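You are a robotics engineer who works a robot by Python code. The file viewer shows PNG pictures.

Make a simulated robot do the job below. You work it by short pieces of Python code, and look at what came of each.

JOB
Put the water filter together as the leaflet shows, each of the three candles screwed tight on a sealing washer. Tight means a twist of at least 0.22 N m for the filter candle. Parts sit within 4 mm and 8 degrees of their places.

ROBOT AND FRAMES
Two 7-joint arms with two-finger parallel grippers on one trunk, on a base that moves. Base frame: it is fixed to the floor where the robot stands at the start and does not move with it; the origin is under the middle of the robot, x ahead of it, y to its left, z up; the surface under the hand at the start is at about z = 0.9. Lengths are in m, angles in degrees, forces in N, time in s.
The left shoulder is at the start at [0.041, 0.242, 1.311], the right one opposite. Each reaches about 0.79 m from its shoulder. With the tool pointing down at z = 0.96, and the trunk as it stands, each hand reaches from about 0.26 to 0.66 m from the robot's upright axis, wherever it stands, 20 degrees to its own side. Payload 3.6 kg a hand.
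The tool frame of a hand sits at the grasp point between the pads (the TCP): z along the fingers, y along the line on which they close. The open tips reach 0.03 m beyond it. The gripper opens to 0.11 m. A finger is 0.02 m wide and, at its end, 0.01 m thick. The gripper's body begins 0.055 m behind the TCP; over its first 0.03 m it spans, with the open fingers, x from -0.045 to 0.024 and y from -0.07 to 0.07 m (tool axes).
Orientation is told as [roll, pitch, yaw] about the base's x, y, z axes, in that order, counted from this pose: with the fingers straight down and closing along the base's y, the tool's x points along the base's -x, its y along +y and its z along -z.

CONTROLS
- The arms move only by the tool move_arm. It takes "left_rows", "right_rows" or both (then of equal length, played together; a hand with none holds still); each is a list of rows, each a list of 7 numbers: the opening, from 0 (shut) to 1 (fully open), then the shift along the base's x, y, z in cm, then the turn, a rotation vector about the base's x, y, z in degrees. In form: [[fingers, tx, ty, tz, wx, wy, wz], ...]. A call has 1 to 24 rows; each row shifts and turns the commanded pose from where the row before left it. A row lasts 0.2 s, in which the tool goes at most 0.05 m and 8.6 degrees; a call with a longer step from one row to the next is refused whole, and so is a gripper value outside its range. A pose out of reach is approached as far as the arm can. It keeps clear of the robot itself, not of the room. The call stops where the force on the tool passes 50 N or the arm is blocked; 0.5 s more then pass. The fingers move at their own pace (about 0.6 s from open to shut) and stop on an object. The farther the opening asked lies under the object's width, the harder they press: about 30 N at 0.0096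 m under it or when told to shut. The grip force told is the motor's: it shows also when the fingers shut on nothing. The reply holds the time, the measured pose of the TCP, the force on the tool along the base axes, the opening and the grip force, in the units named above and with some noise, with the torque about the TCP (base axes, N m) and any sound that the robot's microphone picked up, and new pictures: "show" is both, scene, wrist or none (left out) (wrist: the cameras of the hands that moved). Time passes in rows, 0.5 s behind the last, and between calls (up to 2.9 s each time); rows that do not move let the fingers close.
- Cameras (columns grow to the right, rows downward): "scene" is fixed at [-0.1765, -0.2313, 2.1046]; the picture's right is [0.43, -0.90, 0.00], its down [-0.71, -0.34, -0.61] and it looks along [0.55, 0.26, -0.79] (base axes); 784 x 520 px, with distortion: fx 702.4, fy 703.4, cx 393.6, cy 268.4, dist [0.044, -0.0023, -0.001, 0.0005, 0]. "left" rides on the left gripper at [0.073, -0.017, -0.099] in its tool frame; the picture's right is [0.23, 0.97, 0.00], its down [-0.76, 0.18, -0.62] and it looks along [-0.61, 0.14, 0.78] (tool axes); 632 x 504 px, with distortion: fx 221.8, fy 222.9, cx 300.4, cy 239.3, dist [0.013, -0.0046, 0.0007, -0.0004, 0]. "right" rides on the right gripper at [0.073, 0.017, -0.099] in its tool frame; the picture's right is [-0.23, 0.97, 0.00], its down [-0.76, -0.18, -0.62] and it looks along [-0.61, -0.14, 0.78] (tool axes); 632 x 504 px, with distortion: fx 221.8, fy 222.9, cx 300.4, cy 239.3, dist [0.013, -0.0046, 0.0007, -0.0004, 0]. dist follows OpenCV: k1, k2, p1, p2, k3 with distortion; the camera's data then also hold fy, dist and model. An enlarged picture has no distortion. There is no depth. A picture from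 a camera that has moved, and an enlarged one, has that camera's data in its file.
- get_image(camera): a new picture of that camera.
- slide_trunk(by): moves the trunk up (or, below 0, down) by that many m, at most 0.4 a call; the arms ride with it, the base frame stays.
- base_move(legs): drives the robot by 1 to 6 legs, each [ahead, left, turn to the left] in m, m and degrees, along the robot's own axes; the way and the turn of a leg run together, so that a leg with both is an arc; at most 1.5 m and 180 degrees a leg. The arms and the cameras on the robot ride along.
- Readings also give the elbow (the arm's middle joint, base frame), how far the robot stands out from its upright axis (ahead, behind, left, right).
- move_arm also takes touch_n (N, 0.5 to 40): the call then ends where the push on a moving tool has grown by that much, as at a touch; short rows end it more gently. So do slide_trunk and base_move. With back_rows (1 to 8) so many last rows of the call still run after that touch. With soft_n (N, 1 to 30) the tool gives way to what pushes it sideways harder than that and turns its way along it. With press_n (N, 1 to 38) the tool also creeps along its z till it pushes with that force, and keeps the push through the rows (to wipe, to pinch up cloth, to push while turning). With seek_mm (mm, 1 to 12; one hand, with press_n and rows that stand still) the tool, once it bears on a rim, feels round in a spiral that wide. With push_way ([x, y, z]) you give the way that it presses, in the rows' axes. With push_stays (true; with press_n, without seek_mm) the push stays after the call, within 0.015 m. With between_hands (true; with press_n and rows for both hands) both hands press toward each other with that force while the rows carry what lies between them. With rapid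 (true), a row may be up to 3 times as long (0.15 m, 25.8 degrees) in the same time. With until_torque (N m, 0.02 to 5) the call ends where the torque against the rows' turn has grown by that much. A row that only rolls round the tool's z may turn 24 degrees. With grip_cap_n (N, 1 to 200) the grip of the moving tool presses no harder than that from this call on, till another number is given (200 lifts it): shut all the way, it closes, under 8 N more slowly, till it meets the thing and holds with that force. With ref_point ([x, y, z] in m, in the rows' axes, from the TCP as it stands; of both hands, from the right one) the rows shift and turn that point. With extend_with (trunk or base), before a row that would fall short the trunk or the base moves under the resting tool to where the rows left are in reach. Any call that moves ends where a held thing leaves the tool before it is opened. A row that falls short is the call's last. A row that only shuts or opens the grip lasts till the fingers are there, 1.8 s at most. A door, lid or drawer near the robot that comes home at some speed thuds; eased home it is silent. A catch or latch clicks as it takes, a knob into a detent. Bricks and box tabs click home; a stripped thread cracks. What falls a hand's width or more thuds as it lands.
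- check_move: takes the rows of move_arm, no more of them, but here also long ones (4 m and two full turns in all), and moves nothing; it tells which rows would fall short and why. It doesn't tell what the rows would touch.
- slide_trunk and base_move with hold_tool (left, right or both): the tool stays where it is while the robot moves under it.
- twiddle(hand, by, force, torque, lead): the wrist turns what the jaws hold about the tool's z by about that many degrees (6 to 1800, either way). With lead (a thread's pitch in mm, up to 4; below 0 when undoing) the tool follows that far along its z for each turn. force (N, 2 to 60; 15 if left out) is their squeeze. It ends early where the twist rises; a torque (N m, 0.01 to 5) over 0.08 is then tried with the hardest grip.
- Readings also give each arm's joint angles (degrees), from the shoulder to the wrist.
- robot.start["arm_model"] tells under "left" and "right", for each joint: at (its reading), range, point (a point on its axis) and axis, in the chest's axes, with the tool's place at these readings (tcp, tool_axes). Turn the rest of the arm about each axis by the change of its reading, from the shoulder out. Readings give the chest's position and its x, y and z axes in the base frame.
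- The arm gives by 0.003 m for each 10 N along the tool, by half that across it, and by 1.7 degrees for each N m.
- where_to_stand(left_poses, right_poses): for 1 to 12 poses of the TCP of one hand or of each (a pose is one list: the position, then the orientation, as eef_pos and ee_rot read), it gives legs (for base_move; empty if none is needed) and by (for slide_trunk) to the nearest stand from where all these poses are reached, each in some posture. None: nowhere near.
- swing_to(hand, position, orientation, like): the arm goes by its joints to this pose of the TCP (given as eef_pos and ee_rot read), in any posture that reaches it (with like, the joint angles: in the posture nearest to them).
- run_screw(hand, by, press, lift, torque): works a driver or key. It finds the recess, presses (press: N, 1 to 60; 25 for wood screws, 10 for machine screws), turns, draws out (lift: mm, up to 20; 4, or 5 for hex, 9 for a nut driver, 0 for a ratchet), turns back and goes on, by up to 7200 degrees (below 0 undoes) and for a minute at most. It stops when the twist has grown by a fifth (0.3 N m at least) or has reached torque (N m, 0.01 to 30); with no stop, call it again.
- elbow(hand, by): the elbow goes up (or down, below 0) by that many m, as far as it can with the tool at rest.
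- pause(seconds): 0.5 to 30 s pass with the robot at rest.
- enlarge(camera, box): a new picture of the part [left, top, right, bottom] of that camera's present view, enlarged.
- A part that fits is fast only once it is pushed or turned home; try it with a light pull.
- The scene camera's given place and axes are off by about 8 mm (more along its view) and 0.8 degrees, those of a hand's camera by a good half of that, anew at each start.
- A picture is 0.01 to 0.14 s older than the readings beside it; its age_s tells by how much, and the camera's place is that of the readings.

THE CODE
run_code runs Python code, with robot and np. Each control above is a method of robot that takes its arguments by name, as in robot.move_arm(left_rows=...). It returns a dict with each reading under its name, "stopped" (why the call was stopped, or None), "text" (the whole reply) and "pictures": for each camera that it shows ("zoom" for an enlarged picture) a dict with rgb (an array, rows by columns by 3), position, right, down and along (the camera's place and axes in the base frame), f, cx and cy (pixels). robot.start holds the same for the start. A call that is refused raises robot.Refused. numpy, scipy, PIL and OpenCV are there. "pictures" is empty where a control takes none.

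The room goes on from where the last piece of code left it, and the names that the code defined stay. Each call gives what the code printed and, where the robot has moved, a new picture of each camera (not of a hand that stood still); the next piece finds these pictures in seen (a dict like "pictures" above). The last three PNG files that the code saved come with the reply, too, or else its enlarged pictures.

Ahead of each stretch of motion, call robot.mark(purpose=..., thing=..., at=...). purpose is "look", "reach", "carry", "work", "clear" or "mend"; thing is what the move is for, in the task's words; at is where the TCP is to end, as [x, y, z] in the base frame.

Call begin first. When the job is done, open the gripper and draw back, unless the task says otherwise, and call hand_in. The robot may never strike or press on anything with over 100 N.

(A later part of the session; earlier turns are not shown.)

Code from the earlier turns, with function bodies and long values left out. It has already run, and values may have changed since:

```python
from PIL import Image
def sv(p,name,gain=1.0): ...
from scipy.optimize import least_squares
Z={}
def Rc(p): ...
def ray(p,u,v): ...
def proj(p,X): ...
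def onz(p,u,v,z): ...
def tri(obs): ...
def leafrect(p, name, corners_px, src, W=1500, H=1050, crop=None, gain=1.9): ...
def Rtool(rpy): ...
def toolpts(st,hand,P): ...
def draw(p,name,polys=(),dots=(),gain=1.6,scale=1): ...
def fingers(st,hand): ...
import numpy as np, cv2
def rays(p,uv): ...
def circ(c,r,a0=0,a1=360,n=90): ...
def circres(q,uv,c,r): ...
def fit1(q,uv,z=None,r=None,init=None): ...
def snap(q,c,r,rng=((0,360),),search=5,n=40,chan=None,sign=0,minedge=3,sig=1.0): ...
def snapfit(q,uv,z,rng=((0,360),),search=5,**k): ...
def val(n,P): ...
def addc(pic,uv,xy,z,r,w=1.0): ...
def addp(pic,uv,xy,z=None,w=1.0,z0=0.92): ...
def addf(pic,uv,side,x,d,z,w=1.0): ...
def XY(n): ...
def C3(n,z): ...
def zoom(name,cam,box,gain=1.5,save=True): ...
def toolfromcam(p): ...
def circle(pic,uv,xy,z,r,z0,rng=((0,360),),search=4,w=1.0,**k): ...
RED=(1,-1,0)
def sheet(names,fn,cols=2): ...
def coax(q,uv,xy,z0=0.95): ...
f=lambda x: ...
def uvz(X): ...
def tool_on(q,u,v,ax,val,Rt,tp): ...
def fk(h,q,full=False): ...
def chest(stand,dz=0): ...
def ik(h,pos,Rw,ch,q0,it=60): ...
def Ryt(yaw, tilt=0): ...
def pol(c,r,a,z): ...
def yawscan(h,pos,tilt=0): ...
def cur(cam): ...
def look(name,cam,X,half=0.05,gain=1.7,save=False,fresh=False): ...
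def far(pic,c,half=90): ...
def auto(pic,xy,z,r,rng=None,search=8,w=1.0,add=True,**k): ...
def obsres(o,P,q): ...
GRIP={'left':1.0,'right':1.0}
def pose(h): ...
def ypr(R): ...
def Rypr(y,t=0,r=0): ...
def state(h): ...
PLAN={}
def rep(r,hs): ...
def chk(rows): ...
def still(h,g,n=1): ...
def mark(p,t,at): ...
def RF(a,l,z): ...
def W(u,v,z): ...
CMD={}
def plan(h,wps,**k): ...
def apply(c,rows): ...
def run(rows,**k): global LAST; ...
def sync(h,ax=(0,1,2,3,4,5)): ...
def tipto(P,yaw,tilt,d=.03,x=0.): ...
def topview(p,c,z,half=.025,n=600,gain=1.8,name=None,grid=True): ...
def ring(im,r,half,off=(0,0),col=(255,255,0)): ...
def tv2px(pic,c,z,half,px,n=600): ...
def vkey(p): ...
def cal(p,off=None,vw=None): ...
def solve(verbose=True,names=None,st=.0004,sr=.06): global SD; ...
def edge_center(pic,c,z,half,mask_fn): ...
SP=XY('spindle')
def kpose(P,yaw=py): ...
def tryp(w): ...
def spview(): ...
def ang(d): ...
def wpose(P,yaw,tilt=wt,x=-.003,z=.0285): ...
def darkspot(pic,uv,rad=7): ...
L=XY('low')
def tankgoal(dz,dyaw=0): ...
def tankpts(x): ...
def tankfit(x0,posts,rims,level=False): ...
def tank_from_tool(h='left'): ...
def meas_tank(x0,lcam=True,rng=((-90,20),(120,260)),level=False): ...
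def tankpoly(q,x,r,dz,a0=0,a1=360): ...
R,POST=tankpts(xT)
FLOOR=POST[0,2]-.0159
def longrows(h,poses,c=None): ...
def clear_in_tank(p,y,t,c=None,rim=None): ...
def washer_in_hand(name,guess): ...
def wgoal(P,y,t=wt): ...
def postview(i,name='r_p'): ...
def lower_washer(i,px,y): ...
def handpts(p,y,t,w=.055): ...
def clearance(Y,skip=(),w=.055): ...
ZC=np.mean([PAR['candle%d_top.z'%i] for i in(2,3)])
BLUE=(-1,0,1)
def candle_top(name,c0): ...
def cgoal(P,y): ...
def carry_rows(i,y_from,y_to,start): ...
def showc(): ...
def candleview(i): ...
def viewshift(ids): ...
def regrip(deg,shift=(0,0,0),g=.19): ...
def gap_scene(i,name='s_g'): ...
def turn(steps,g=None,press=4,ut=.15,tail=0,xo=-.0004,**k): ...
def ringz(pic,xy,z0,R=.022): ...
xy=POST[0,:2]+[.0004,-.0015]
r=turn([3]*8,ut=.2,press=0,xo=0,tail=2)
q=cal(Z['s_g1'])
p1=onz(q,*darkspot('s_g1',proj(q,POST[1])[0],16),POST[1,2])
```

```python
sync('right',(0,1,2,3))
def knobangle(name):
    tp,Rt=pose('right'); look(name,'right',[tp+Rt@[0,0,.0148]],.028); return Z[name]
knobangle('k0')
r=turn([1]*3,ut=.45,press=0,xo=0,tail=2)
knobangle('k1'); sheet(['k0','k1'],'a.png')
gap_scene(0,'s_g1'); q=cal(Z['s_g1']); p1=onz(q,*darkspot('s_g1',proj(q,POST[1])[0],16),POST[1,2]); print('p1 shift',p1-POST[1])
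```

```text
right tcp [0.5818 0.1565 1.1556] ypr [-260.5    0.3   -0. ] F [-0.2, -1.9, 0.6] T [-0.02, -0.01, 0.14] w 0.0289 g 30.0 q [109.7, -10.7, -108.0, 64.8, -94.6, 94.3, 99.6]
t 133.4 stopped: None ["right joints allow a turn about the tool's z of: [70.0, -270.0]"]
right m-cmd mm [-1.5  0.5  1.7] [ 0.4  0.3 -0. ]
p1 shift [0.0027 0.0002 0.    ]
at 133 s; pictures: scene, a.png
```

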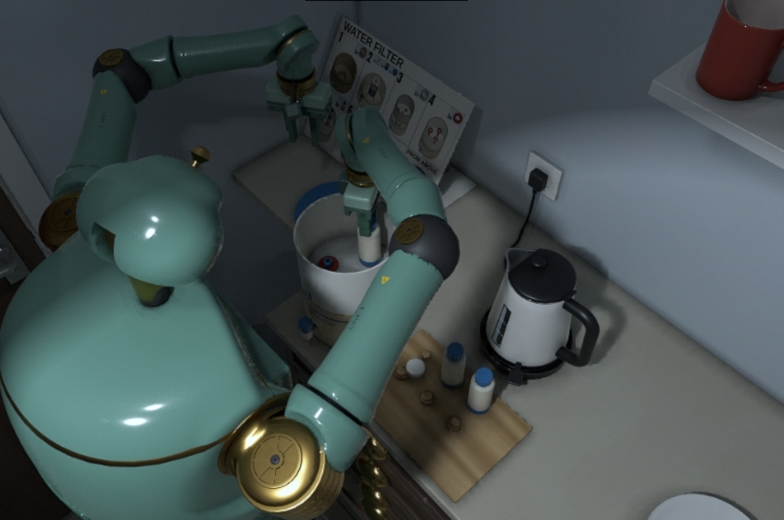

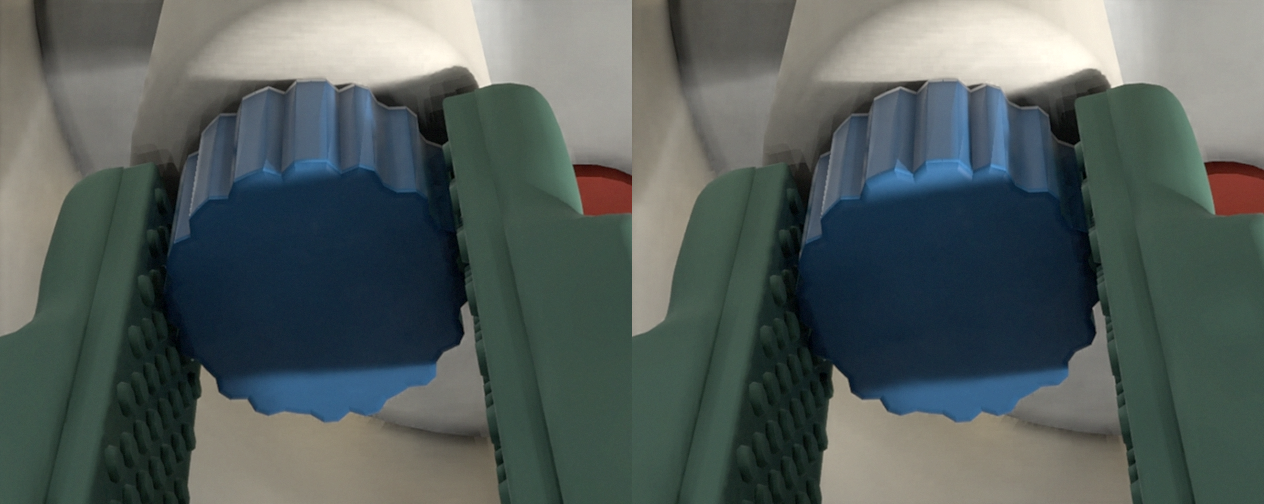

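```python
def tankstate(j=1):
    gap_scene(j,'s_g1'); q=cal(Z['s_g1']); p1=onz(q,*darkspot('s_g1',proj(q,POST[j])[0],16),POST[j,2]); print('post shift',np.round((p1-POST[j])*1e3,1))
r=turn([2]*5,ut=.45,press=0,xo=0,tail=2)
knobangle('k1'); tankstate()
look('s_t','scene',[np.r_[SP,.977],np.r_[L,1.02]],.05); sheet(['k1','s_t'],'a.png')
```

```text
right tcp [0.5828 0.1556 1.1546] ypr [-270.2    0.3   -0. ] F [-0.7, -0.2, 1.9] T [0.0, 0.01, 0.27] w 0.0289 g 30.5 q [109.7, -10.8, -108.0, 64.6, -94.7, 94.6, 109.1]
t 136.5 stopped: None ["right joints allow a turn about the tool's z of: [60.0, -280.0]"]
right m-cmd mm [-0.5 -0.3  0.7] [ 0.7  0.3 -0. ]
post shift [2.8 0.2 0. ]
at 137 s; pictures: scene, right, a.png
```

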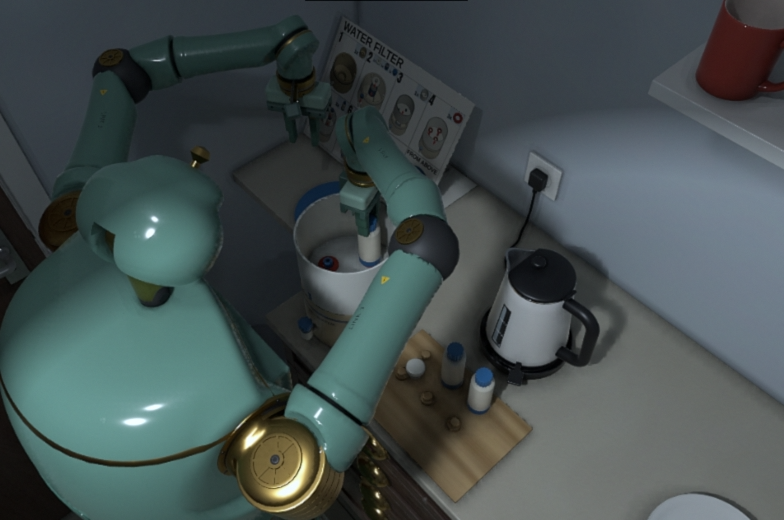

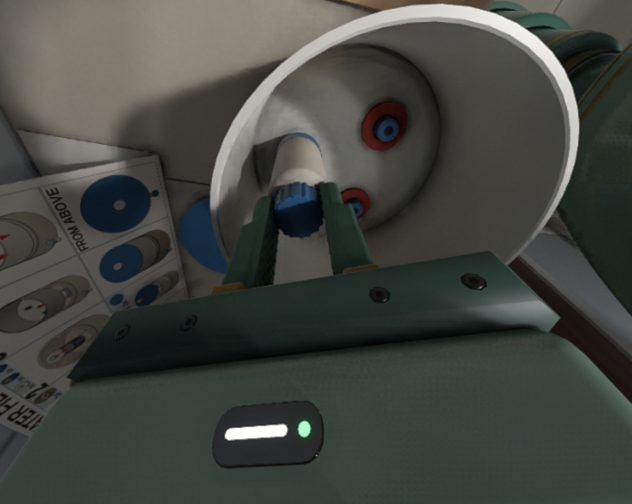

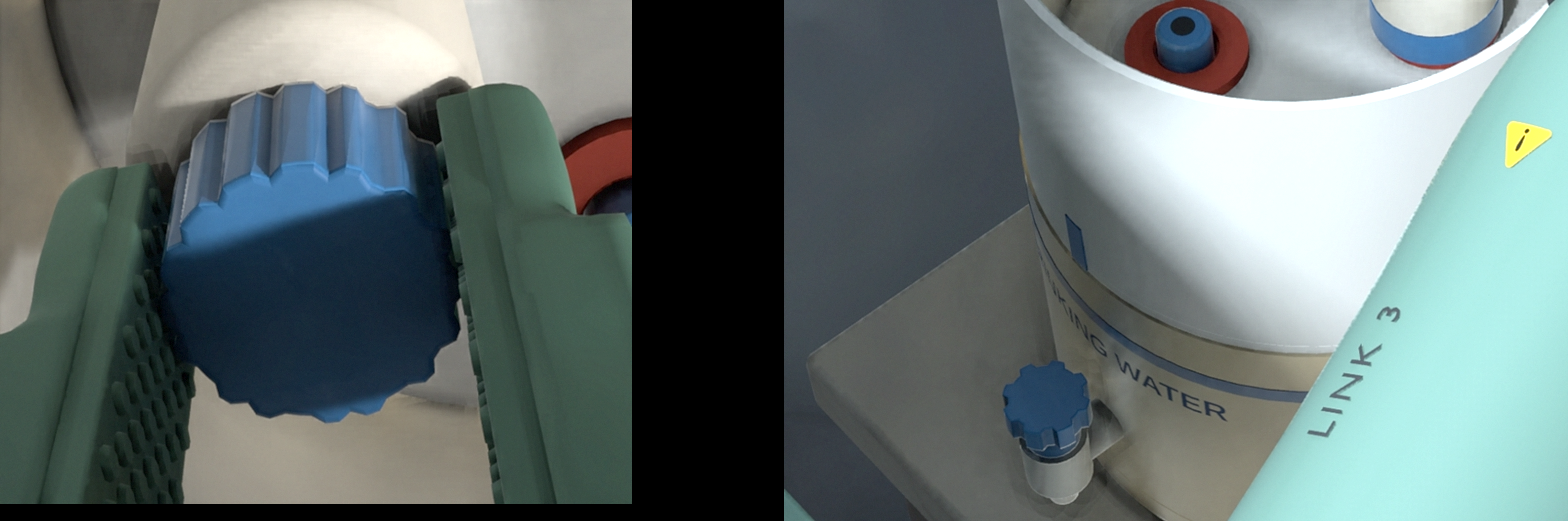

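```python
r=turn([2.5]*4,ut=.45,press=0,xo=0,tail=2)
knobangle('k2'); tankstate(); sheet(['k1','k2'],'a.png')
```

```text
right tcp [0.5824 0.1557 1.1549] ypr [-280.2    0.5    0.1] F [-2.4, -0.7, -0.6] T [0.0, 0.0, 0.28] w 0.0289 g 29.8 q [109.6, -10.9, -107.9, 64.3, -94.9, 94.9, 118.9]
t 139.0 stopped: None ["right joints allow a turn about the tool's z of: [50.0, -290.0]"]
right m-cmd mm [-0.9 -0.3  1. ] [0.7 0.5 0.1]
post shift [2.8 0.2 0. ]
at 139 s; pictures: scene, right, a.png
```

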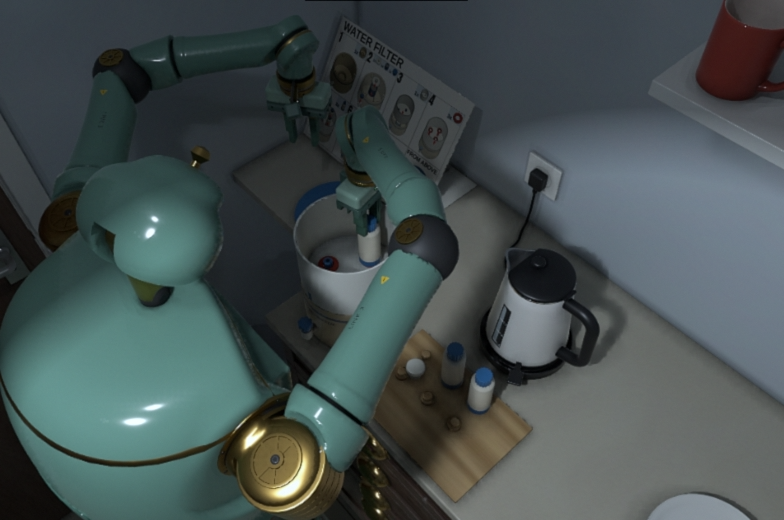

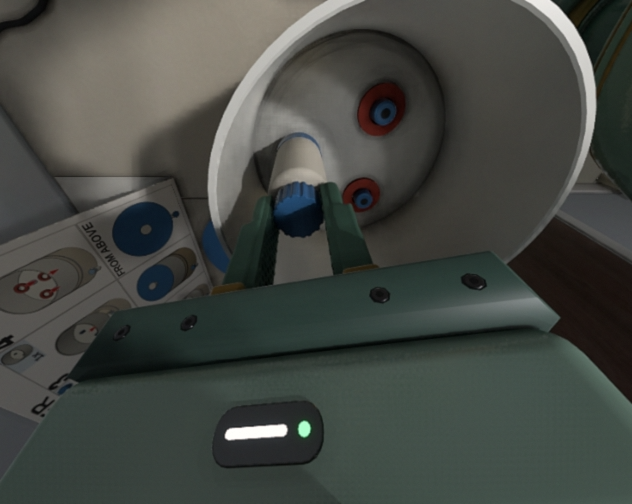

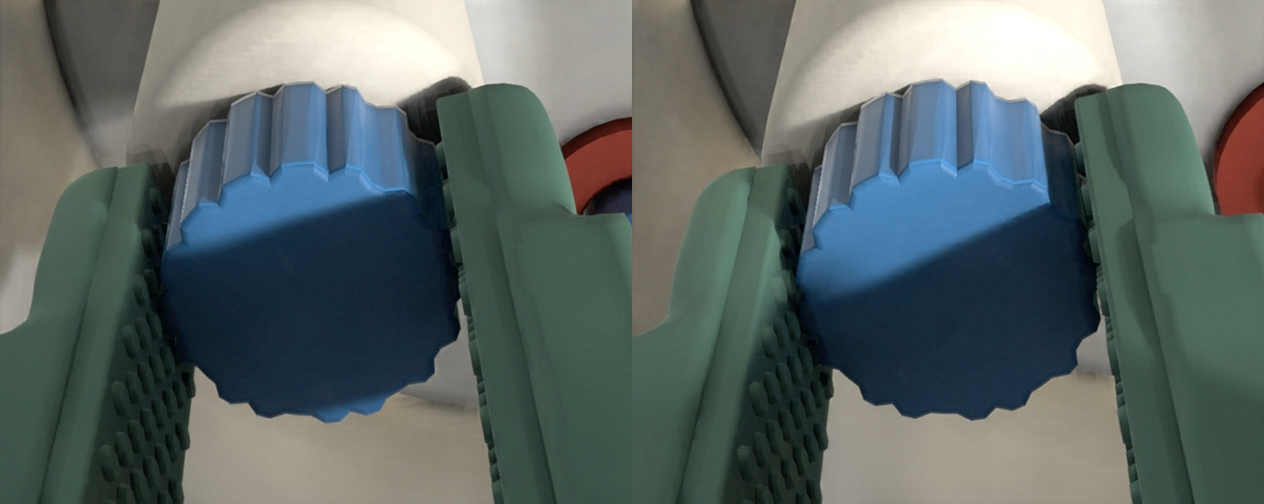

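```python
r=turn([3]*4,ut=.45,press=0,xo=0,tail=1)
knobangle('k3'); tankstate(); sheet(['k2','k3'],'a.png')
look('s_t','scene',[np.r_[SP,.977]],.03); Image.fromarray(ring(topview(Z['s_t'],SP,.977),.0143,.025)).save('b.png')
```

```text
right tcp [0.5835 0.1563 1.1548] ypr [-291.8    0.5    0.1] F [-0.2, -0.9, 2.0] T [-0.01, -0.04, 0.54] w 0.0289 g 29.5 q [109.5, -10.9, -107.8, 64.2, -95.1, 95.2, 130.3]
t 141.3 stopped: None ["right joints allow a turn about the tool's z of: [40.0, -300.0]"]
right m-cmd mm [0.2 0.4 1. ] [1.  0.5 0.1]
post shift [2.8 0.3 0. ]
at 141 s; pictures: scene, right, a.png, b.png
```

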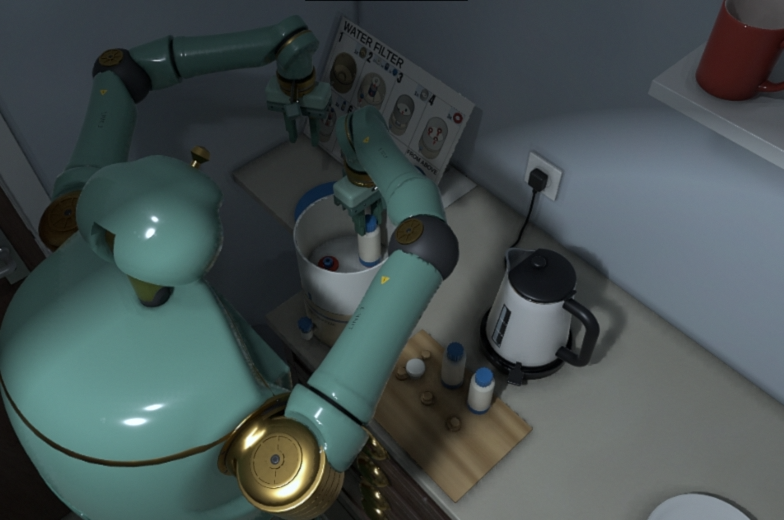

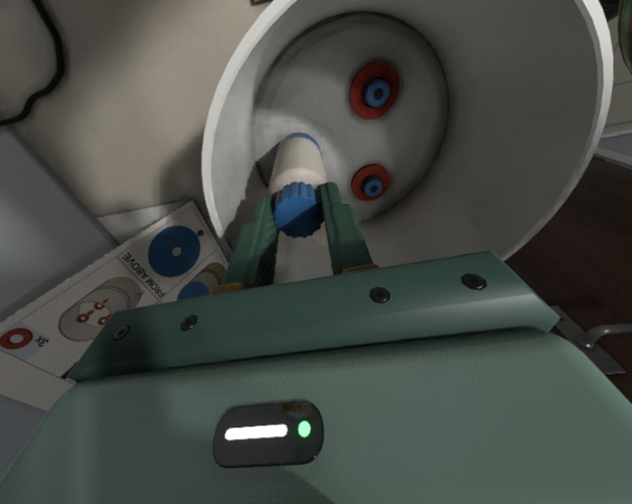

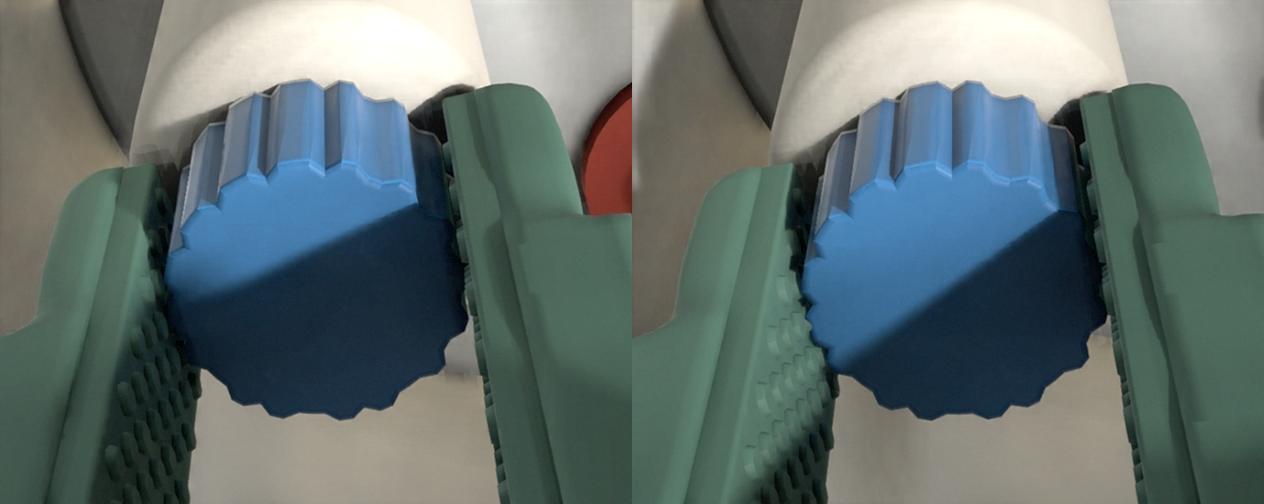

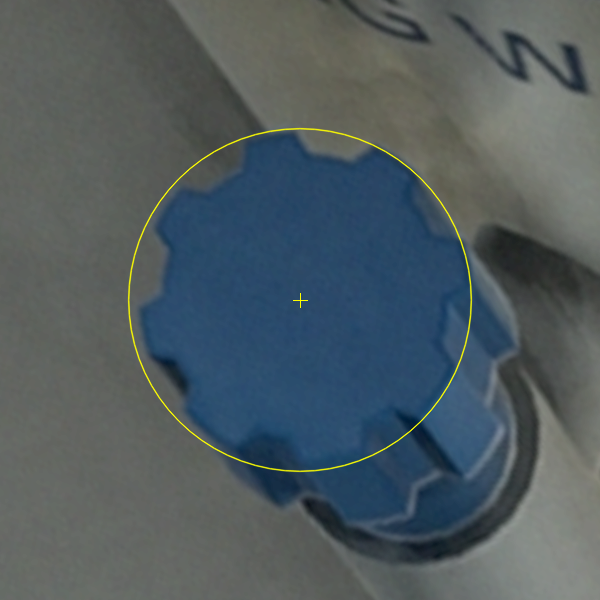

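```python
C2_=np.r_[XY('candle2_top'),ZC]; yK=-175
c0=CMD['right'][:3].copy(); y_=CMD['right'][3]; GRIP['right']=.40
rows=still('right',.40,1)+plan('right',[(c0+[0,0,.03],y_+6,0,.42),(W(.468,.33,1.212),y_+26,0,.44),(W(.458,.17,1.18),yK-38,0,.46),(np.r_[C2_[:2],1.11],yK-12,0,.47),(np.r_[C2_[:2],ZC+.05],yK,0,.47)],w=8.4)
print(np.array([np.r_[uvz(y),y[3:5],clearance(y)['stack']] for y in PLAN['right']])); print(clearance(PLAN['right'])); chk({'right':rows})
for y in(-175,-160,-140): print(y,clearance(np.r_[C2_[:2],ZC+.014,y,0],skip=('c3','c2')))
```

```text
[[   0.474     0.374     1.154  -292.8495    0.        0.0049]
 [   0.474     0.374     1.176  -288.8865    0.        0.0048]
 [   0.473     0.368     1.197  -281.005     0.        0.0179]
 [   0.47      0.347     1.209  -273.1236    0.        0.0297]
 [   0.468     0.326     1.212  -265.2422    0.        0.033 ]
 [   0.466     0.304     1.211  -257.3608    0.        0.0318]
 [   0.464     0.279     1.208  -249.4794    0.        0.0292]
 [   0.462     0.253     1.204  -241.598     0.        0.0251]
 [   0.461     0.227     1.199  -233.7165    0.        0.0198]
 [   0.46      0.203     1.192  -225.8351    0.        0.04  ]
 [   0.459     0.181     1.185  -217.9537    0.        0.053 ]
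 [   0.458     0.164     1.176  -210.0723    0.        0.0697]
 [   0.457     0.146     1.158  -202.1909    0.        0.0761]
 [   0.456     0.131     1.134  -194.3095    0.        0.0918]
 [   0.456     0.126     1.108  -186.4281    0.        0.0943]
 [   0.456     0.126     1.081  -178.5466    0.        0.0926]
 [   0.456     0.126     1.067  -175.        0.        0.0924]]
{'c1': 0.0203, 'c2': 0.0203, 'c3': 0.0203, 'kettle': 0.0323, 'stack': 0.0048, 'knob': 0.1023}
{'right': 17} every row is in reach
-175 {'c1': 0.0094, 'kettle': 0.0021, 'stack': 0.0924, 'knob': 0.0663}
-160 {'c1': 0.0144, 'kettle': 0.0238, 'stack': 0.0947, 'knob': 0.0663}
-140 {'c1': 0.029, 'kettle': 0.0362, 'stack': 0.0769, 'knob': 0.0663}
at 141 s; pictures: scene
```

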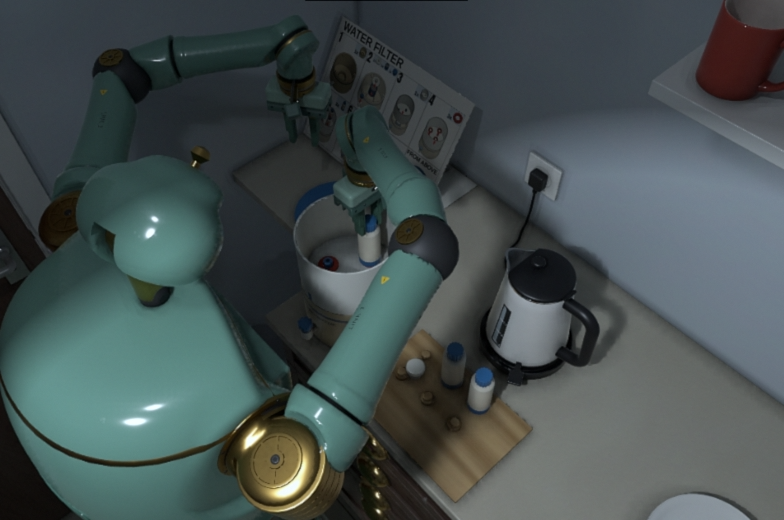

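```python
yK=-150
mark('reach','filter candle',[*C2_[:2],ZC+.0148])
CMD['right'][2]+=.0009; c0=CMD['right'][:3].copy()
rows=still('right',.40,1)+plan('right',[(c0+[0,0,.03],y_+6,0,.42),(W(.468,.33,1.212),y_+26,0,.44),(W(.458,.17,1.18),yK-50,0,.46),(np.r_[C2_[:2],1.11],yK-18,0,.46),(np.r_[C2_[:2],ZC+.05],yK-3,0,.45),(np.r_[C2_[:2],ZC+.0148],yK,0,.42)],w=8.4)+still('right',.42,1)+still('right',.17,1)
print(clearance(PLAN['right'][3:],skip=('c2','c3')),len(rows))
r=run({'right':rows})
tp,Rt=pose('right'); coff=candle_top('r24_a',tp+Rt@[0,0,.0148])
look('s25','scene',[POST.mean(0),POST.mean(0)+[0,0,.1]],.07,1.6,True);
```

```text
{'c1': 0.0216, 'kettle': 0.0356, 'stack': 0.023, 'knob': 0.0671} 22
right tcp [ 0.4697 -0.0649  1.0323] ypr [-149.6    0.4   -0.2] F [-0.4, -0.5, -0.8] T [0.01, -0.01, 0.01] w 0.0292 g 29.9 q [104.2, 30.7, -121.4, 104.1, -106.9, 73.5, -4.0]
t 146.8 stopped: None ["right joints allow a turn about the tool's z of: [210.0, -170.0]"]
right m-cmd mm [0.9 0.2 0.2] [ 0.4  0.4 -0.2]
candle top [ 0.4683 -0.0654  1.0175] in tool [-0.0016 -0.0002  0.0148]
at 147 s; pictures: scene, right, a.png, s25.png
```

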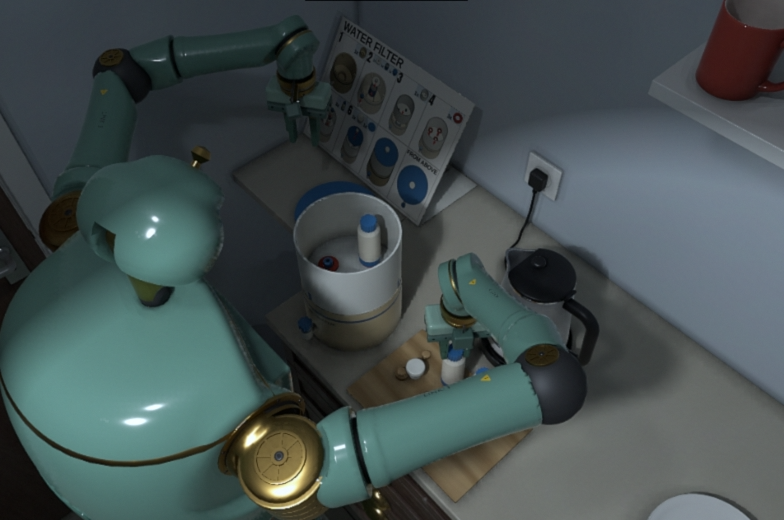

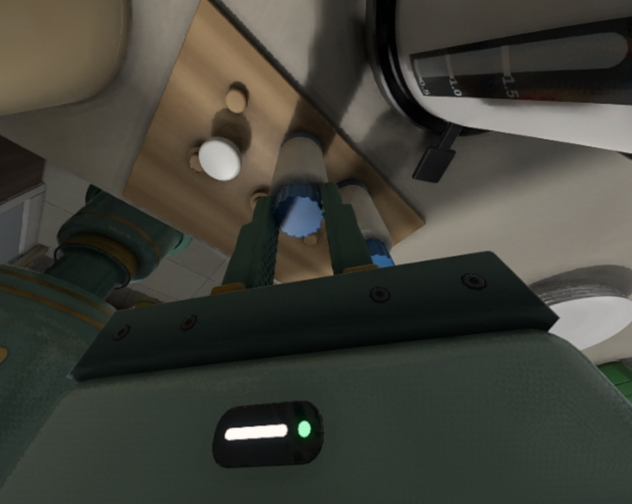

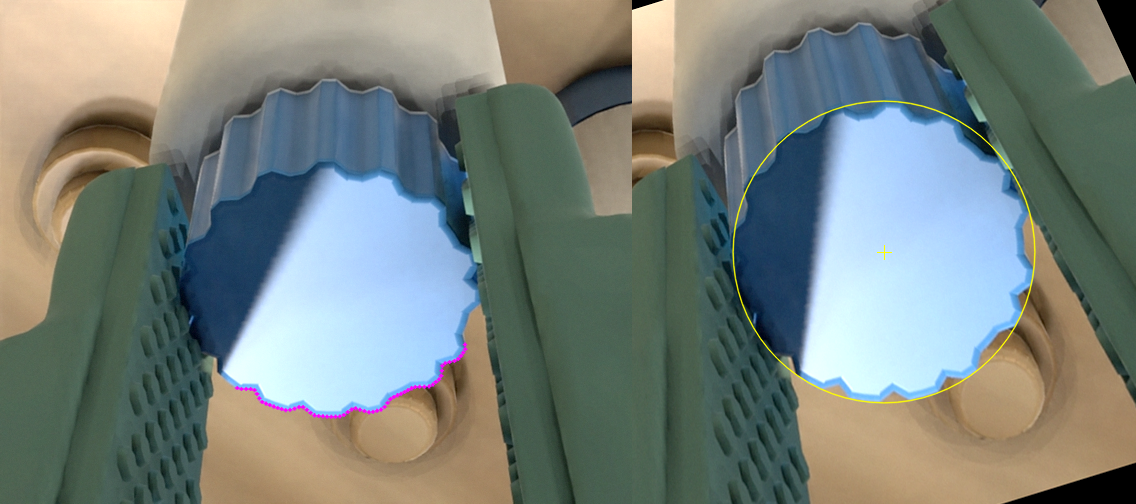

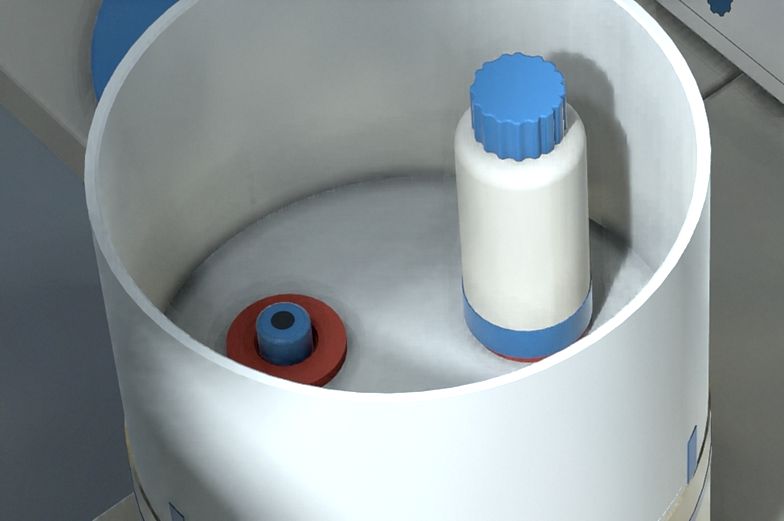

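```python
q=cal(Z['s25']); p1=onz(q,*darkspot('s25',proj(q,POST[1]+[.0028,0,0])[0],16),POST[1,2]); print(p1-POST[1])
o,d=ray(q,518,90); print('candle top',[onz(q,518,90,z) for z in(1.142,1.144)])
p0=onz(q,518,90,1.1435); p0[2]=POST[0,2]
p1=p1+[.0001,.0004,0]; mid=(p0+p1)/2; dd=(p1-p0)[:2]; print(np.linalg.norm(dd),ang(dd)-ang((POST[1]-POST[0])[:2]))
POST_old=POST.copy()
u_=dd/np.linalg.norm(dd); POST=np.array([np.r_[p1[:2]-u_*.0814,p1[2]],p1,np.r_[p1[:2]-u_*.0407+np.array([-u_[1],u_[0]])*.0705,p1[2]]]); POSTm=POST.copy(); print(POST,POST-POST_old)
CMD['right'][3]+=.3; CMD['right'][4]=.3; coff=np.array([-.0012,0,.0148])
yI=-25
def carry_rows(i,y_from,y_to,start):
    P=POSTm[i]; c0=CMD['right'][:3].copy(); s=np.array(start[:2]); d=P[:2]-s; n=np.linalg.norm(d)
    f=lambda t:y_from+(y_to-y_from)*t
    ent=max(0,(np.linalg.norm(s-L)-.097-.022-.03))/n
    return plan('right',[(c0+[0,0,.03],f(0.02),0,None),(cgoal([*s,1.01],f(.14)),f(.14),0,None),(cgoal([*(s+d*ent*.9),1.158],f(.48)),f(.48),0,None),(cgoal([*(s+d*(ent+1)/2),1.176],f(.63)),f(.63),0,None),(cgoal([*(s+d*.98),1.164],f(.78)),f(.78),0,None),(cgoal([*P[:2],1.12],f(.88)),f(.88),0,None),(cgoal([*P[:2],P[2]+.014],y_to),y_to,0,None)],w=8.4)
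rows=carry_rows(1,yK,yI,C2_); showc(); chk({'right':rows})
```

```text
[0.0029 0.0005 0.    ]
candle top [array([0.5833, 0.1552, 1.142 ]), array([0.5817, 0.1544, 1.144 ])]
0.0820150327926313 -3.7055826960795315
[[0.5818 0.1551 1.0451]
 [0.5374 0.2234 1.0451]
 [0.5005 0.1508 1.0451]] [[-0.0013 -0.0021  0.    ]
 [ 0.003   0.0009  0.    ]
 [-0.0017  0.0031  0.    ]]
[[   0.456     0.125     0.907  -149.7       0.1326]
 [   0.456     0.125     0.93   -148.175     0.1331]
 [   0.456     0.125     0.969  -142.3143    0.1329]
 [   0.456     0.125     1.003  -134.2528    0.1324]
 [   0.456     0.129     1.037  -126.1916    0.1287]
 [   0.454     0.14      1.07   -118.1303    0.1175]
 [   0.451     0.157     1.102  -110.069     0.1004]
 [   0.447     0.178     1.13   -102.0077    0.0787]
 [   0.443     0.203     1.151   -93.9465    0.0536]
 [   0.437     0.234     1.164   -85.9668    0.023 ]
 [   0.431     0.271     1.171   -79.7101    0.0229]
 [   0.424     0.308     1.176   -73.7544    0.0271]
 [   0.418     0.346     1.175   -67.1051    0.0391]
 [   0.411     0.384     1.172   -60.7319    0.0519]
 [   0.406     0.412     1.164   -52.8114    0.0281]
 [   0.405     0.417     1.14    -44.7501    0.0232]
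 [   0.405     0.418     1.107   -36.6888    0.0221]
 [   0.405     0.418     1.075   -28.6276    0.0221]
 [   0.405     0.418     1.059   -25.        0.0222]]
{'c1': 0.0806, 'c2': 0.0806, 'c3': 0.0806, 'kettle': 0.0608, 'stack': 0.015, 'knob': 0.1626}
{'right': 18} every row is in reach
at 147 s; pictures: scene
```

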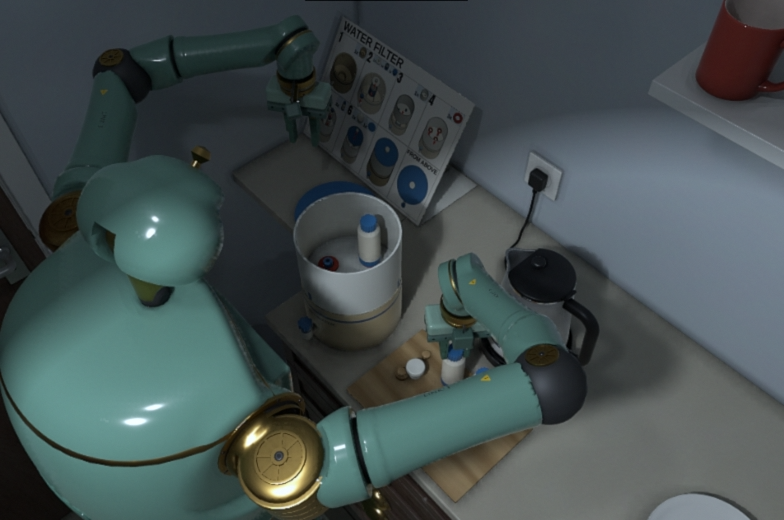

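```python
p0=np.array([.5834,.1555,POST[0,2]]); dd=(p1-p0)[:2]; u_=dd/np.linalg.norm(dd)
POST=np.array([np.r_[p1[:2]-u_*.0814,p1[2]],p1,np.r_[p1[:2]-u_*.0407+np.array([-u_[1],u_[0]])*.0705,p1[2]]]); POSTm=POST.copy(); print(POST)
mark('carry','filter candle',cgoal([*POSTm[1,:2],FLOOR+.005],yI))
r=run({'right':rows})
b=candleview(1); dv=viewshift((2,))
def bottom_fit(pic,b,R=.022):
    q=cal(Z[pic]); a=ang(np.array(q['position'])[:2]-b[:2]); e=snap(q,b,R,((a-70,a+70),),9,40,chan=BLUE,sign=-1)
    s=least_squares(lambda x: circres(q,e,[x[0],x[1],b[2]],R),b[:2],x_scale=.001,loss='cauchy'); return s.x,len(e)
print(bottom_fit('r_c',b))
```

```text
[[0.5831 0.156  1.0451]
 [0.5374 0.2234 1.0451]
 [0.5019 0.1501 1.0451]]
right tcp [0.5371 0.2249 1.185 ] ypr [-25.2  -0.1  -0.1] F [-1.5, 0.5, -1.4] T [0.02, 0.01, -0.01] w 0.0292 g 30.1 q [116.8, -15.9, -105.8, 71.2, -88.8, 93.0, -125.0]
t 150.9 stopped: None ["right joints allow a turn about the tool's z of: [300.0, -40.0]"]
right m-cmd mm [0.7 1.1 1.1] [-0.2 -0.1 -0.1]
bottom [0.5381 0.2241 1.0602] post [0.5374 0.2234 1.0451]
2 [0.5022 0.1442 1.0451] [ 0.0003 -0.0059  0.    ]
(array([0.5393, 0.2251]), 21)
at 151 s; pictures: scene, right, a.png
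```

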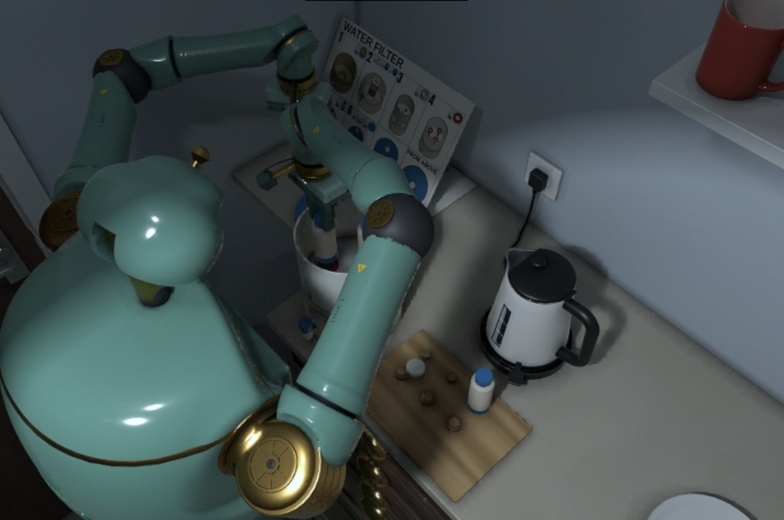

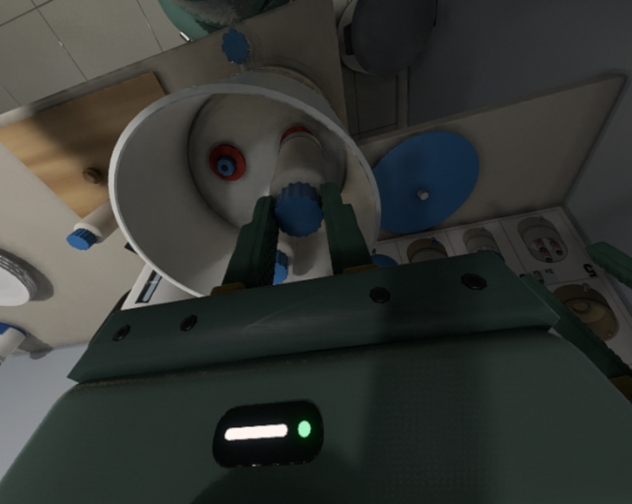

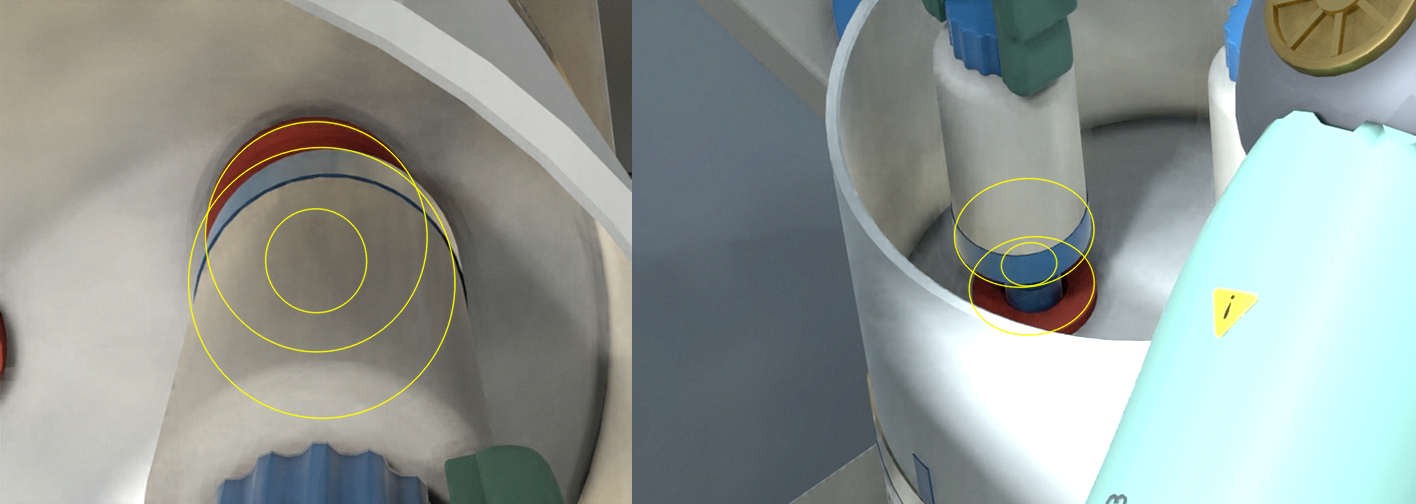

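```python
q=cal(Z['r_pp']); im=topview(Z['r_pp'],POST[2],POST[2,2],n=504,gain=2.2); ring(im,.004,.025)
q=cal(Z['r_c']); a=ang(np.array(q['position'])[:2]-POST[1,:2])
e=snap(q,np.r_[POST[1,:2],FLOOR],.02,((a-45,a+70),),9,40,chan=RED,sign=-1); print('washer',least_squares(lambda x: circres(q,e,[x[0],x[1],FLOOR],.0199),POST[1,:2],x_scale=.001,loss='cauchy').x)
qs=cal(Z['s25']); a=ang(np.array(qs['position'])[:2]-POST[1,:2])
e=snap(qs,np.r_[POST[1,:2],FLOOR+.005],.02,((a+90,a+270),),7,30,chan=RED,sign=-1); print('washer (scene)',fit1(qs,e,z=FLOOR+.005),'post',POST[1])
print(bottom_fit('s_c',b))
Image.fromarray(im).save('a.png')
```

```text
washer [0.5375 0.2231]
washer (scene) (array([0.5371, 0.2223, 1.0342]), np.float64(0.019891252153630686)) post [0.5374 0.2234 1.0451]
(array([0.5391, 0.2253]), 34)
at 151 s; pictures: a.png
```

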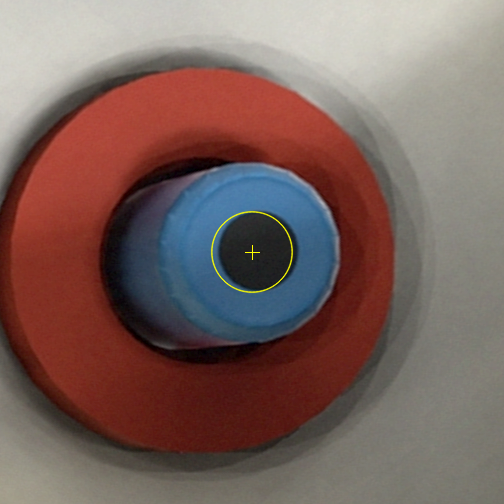

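```python
d=np.array([.5374,.2231])-np.array([.5392,.2252]); g=GRIP['right']
rows=[[g,d[0]*100,d[1]*100,-.7,0,0,0]]+[[g,0,0,-.25,0,0,0]]*8
r=run({'right':rows},touch_n=3)
b=candleview(1); print(ringz('s_c',POST[1,:2],1.04))
```

```text
right tcp [0.5339 0.2228 1.1623] ypr [-25.1  -0.   -0.5] F [1.0, 0.8, -0.2] T [0.01, -0.02, 0.0] w 0.0292 g 30.1 q [114.8, -15.7, -107.0, 72.8, -89.7, 90.9, -123.0]
t 153.2 stopped: stopped in row 9 (right hand): the force on the tool changed by as much as was asked; the commanded pose now lies on the row's line, as far along as the tool got ["right joints allow a turn about the tool's z of: [290.0, -50.0]", "stopped in row 9 (right hand): the force on the tool changed by as much as was asked; the commanded pose now lies on the row's line, as far along as the tool got"]
right m-cmd mm [-0.6  1.1  0. ] [-0.1 -0.  -0.5]
bottom [0.5346 0.2213 1.0375] post [0.5374 0.2234 1.0451]
[1.0514 1.0367]
at 153 s; pictures: scene, right, a.png
```

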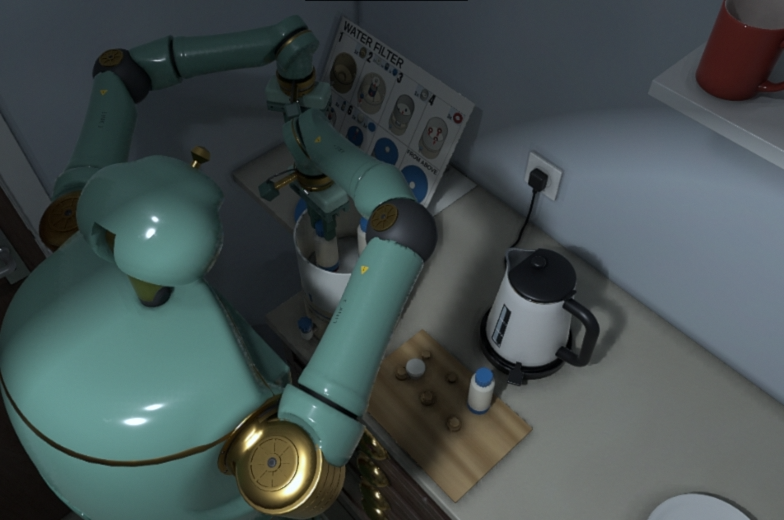

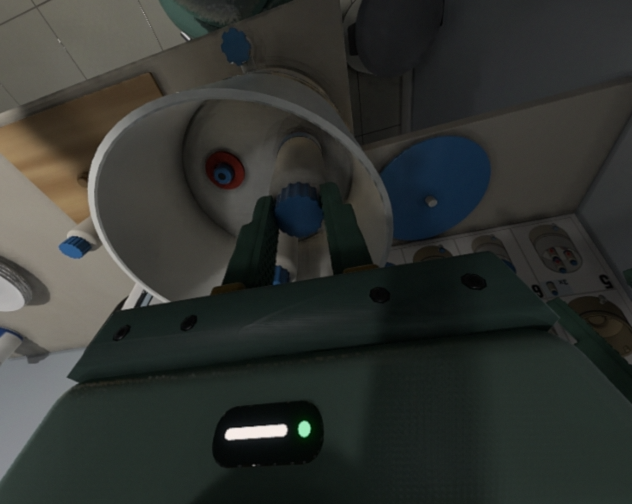

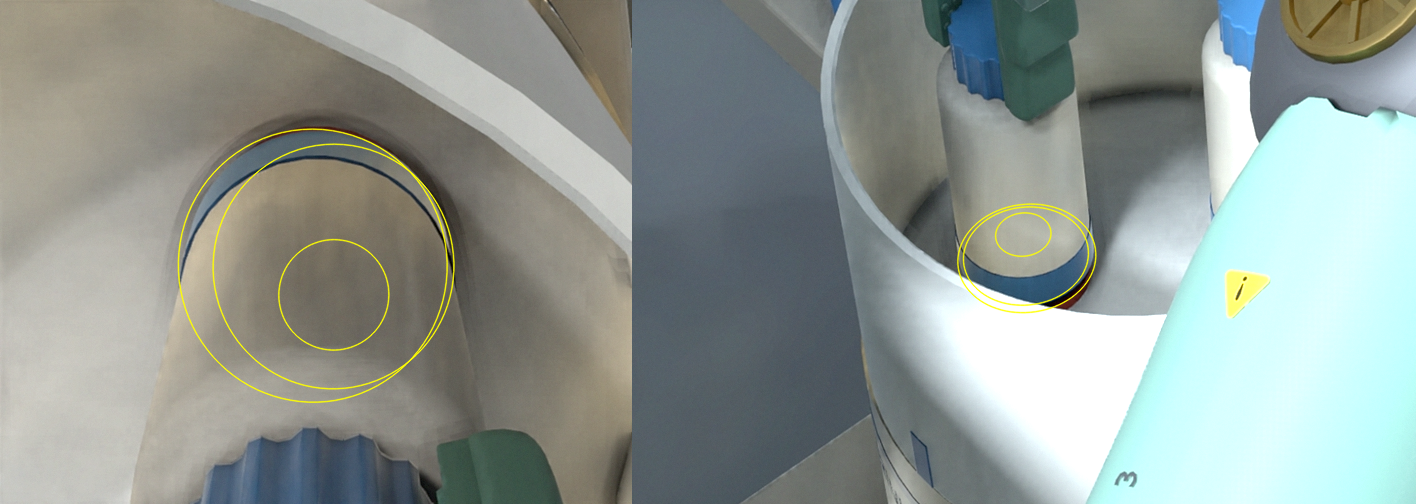

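```python
def turn(steps,g=None,press=4,ut=.15,tail=0,xo=-.0004,pre=None,**k):
    g=GRIP['right'] if g is None else g; R=Rypr(*CMD['right'][3:]); ax=R[:,2]
    rows=[[g,0,0,0]+[float(x) for x in ax*s] for s in steps]+still('right',g,tail)
    sh=np.zeros(3)
    if pre is not None: sh=np.array(pre,float); rows[0]=[g]+[float(x*100) for x in sh]+rows[0][4:]
    kw=dict(k)
    if press: kw['press_n']=press
    if ut: kw['until_torque']=ut
    o=np.array([xo,0,0]); rp=R@o
    if xo: kw['ref_point']=[float(x) for x in rp]
    c0=CMD['right'].copy(); r=run({'right':rows},**kw)
    CMD['right'][:2]=(c0[:3]+sh+rp-Rypr(*CMD['right'][3:])@o)[:2]
    if press: sync('right',(2,))
    TOT[0]+=c0[3]-CMD['right'][3]; print('turned in all',round(TOT[0]))
    return r
TOT=[0]
mark('work','filter candle',[*POSTm[1,:2],1.156])
r=turn([4]+[20]*14,pre=(.0012,.0009,0),xo=-.0008)
b=candleview(1)
```

```text
right tcp [0.5353 0.2224 1.1623] ypr [-309.6   -0.1   -0.4] F [0.1, 2.7, 3.4] T [-0.26, -0.06, 0.04] w 0.0291 g 29.8 q [115.5, -15.7, -108.2, 73.1, -88.1, 88.8, 162.0]
t 156.7 stopped: None ["right joints allow a turn about the tool's z of: [10.0, -330.0]"]
right m-cmd mm [-0.4 -0.3 -0. ] [-0.6 -0.1 -0.4]
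turned in all 284
bottom [0.537  0.223  1.0375] post [0.5374 0.2234 1.0451]
at 157 s; pictures: scene, right, a.png
```

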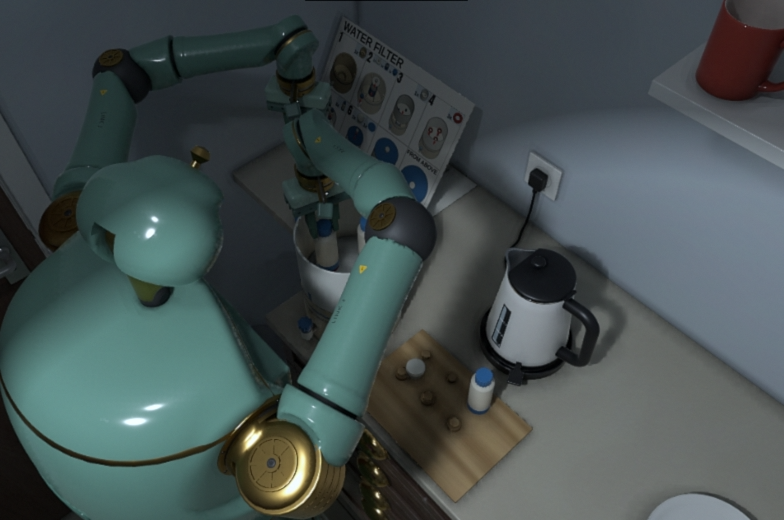

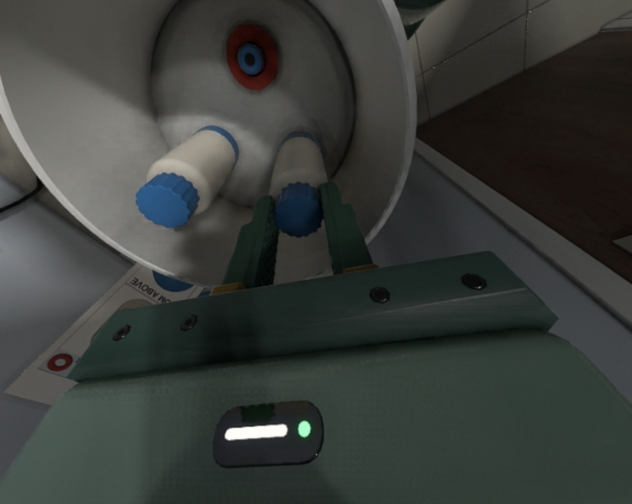

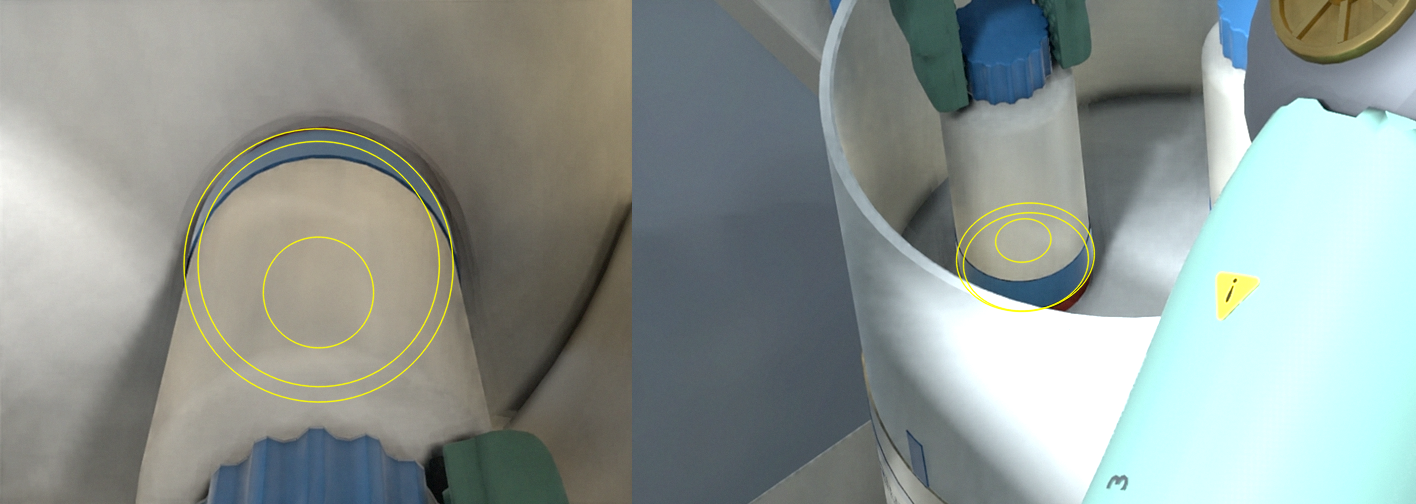

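```python
R=Rypr(*CMD['right'][3:]); sh=R@np.array([-.0008,0,0])+[0,.0004,0]; CMD['right'][2]=1.1612-.001; sh[2]=.0007
r=regrip(290,sh,g=.17)
r=turn([20]*15,xo=0)
if not r['stopped']:
    CMD['right'][2]=1.159-.001
    r=regrip(300,(0,0,.0005),g=.17)
    r=turn([20]*15,xo=0)
b=candleview(1)
```

```text
right tcp [0.5358 0.2241 1.162 ] ypr [-19.1  -0.1   0.2] F [0.0, 0.5, -0.7] T [0.03, 0.02, 0.03] w 0.0291 g 29.4 q [114.6, -15.6, -107.3, 72.9, -89.5, 89.7, -128.8]
t 161.4 stopped: None ["right joints allow a turn about the tool's z of: [300.0, -40.0]"]
right m-cmd mm [-0.7  1.3  1.1] [-0.1 -0.1  0.2]
right tcp [0.5362 0.2222 1.1594] ypr [-319.6   -0.2    0.1] F [-0.6, 1.0, 2.9] T [-0.05, 0.08, 0.03] w 0.0291 g 29.4 q [115.8, -16.1, -109.2, 72.6, -86.2, 87.7, 171.6]
t 164.9 stopped: None ["right joints allow a turn about the tool's z of: [0.0, -340.0]"]
right m-cmd mm [-0.3 -0.5 -1.5] [-0.6 -0.2  0.1]
turned in all 584
right tcp [0.5367 0.2236 1.1589] ypr [-18.9  -0.2  -0.1] F [0.6, -0.9, 0.7] T [0.0, 0.01, -0.01] w 0.0291 g 30.4 q [114.5, -15.9, -107.7, 72.8, -89.3, 89.5, -128.8]
t 169.1 stopped: None ["right joints allow a turn about the tool's z of: [300.0, -40.0]"]
right m-cmd mm [0.3 0.9 0.4] [ 0.1 -0.2 -0.1]
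right tcp [0.5362 0.2229 1.1571] ypr [-319.4   -0.1   -0.1] F [-1.5, -1.3, 3.7] T [0.02, 0.0, -0.02] w 0.0291 g 30.0 q [116.0, -16.4, -109.9, 72.8, -85.7, 86.9, 171.8]
t 172.6 stopped: None ["right joints allow a turn about the tool's z of: [0.0, -340.0]"]
right m-cmd mm [-0.2  0.1 -1.4] [-0.4 -0.1 -0.1]
turned in all 884
bottom [0.5374 0.2237 1.0324] post [0.5374 0.2234 1.0451]
at 173 s; pictures: scene, right, a.png
```

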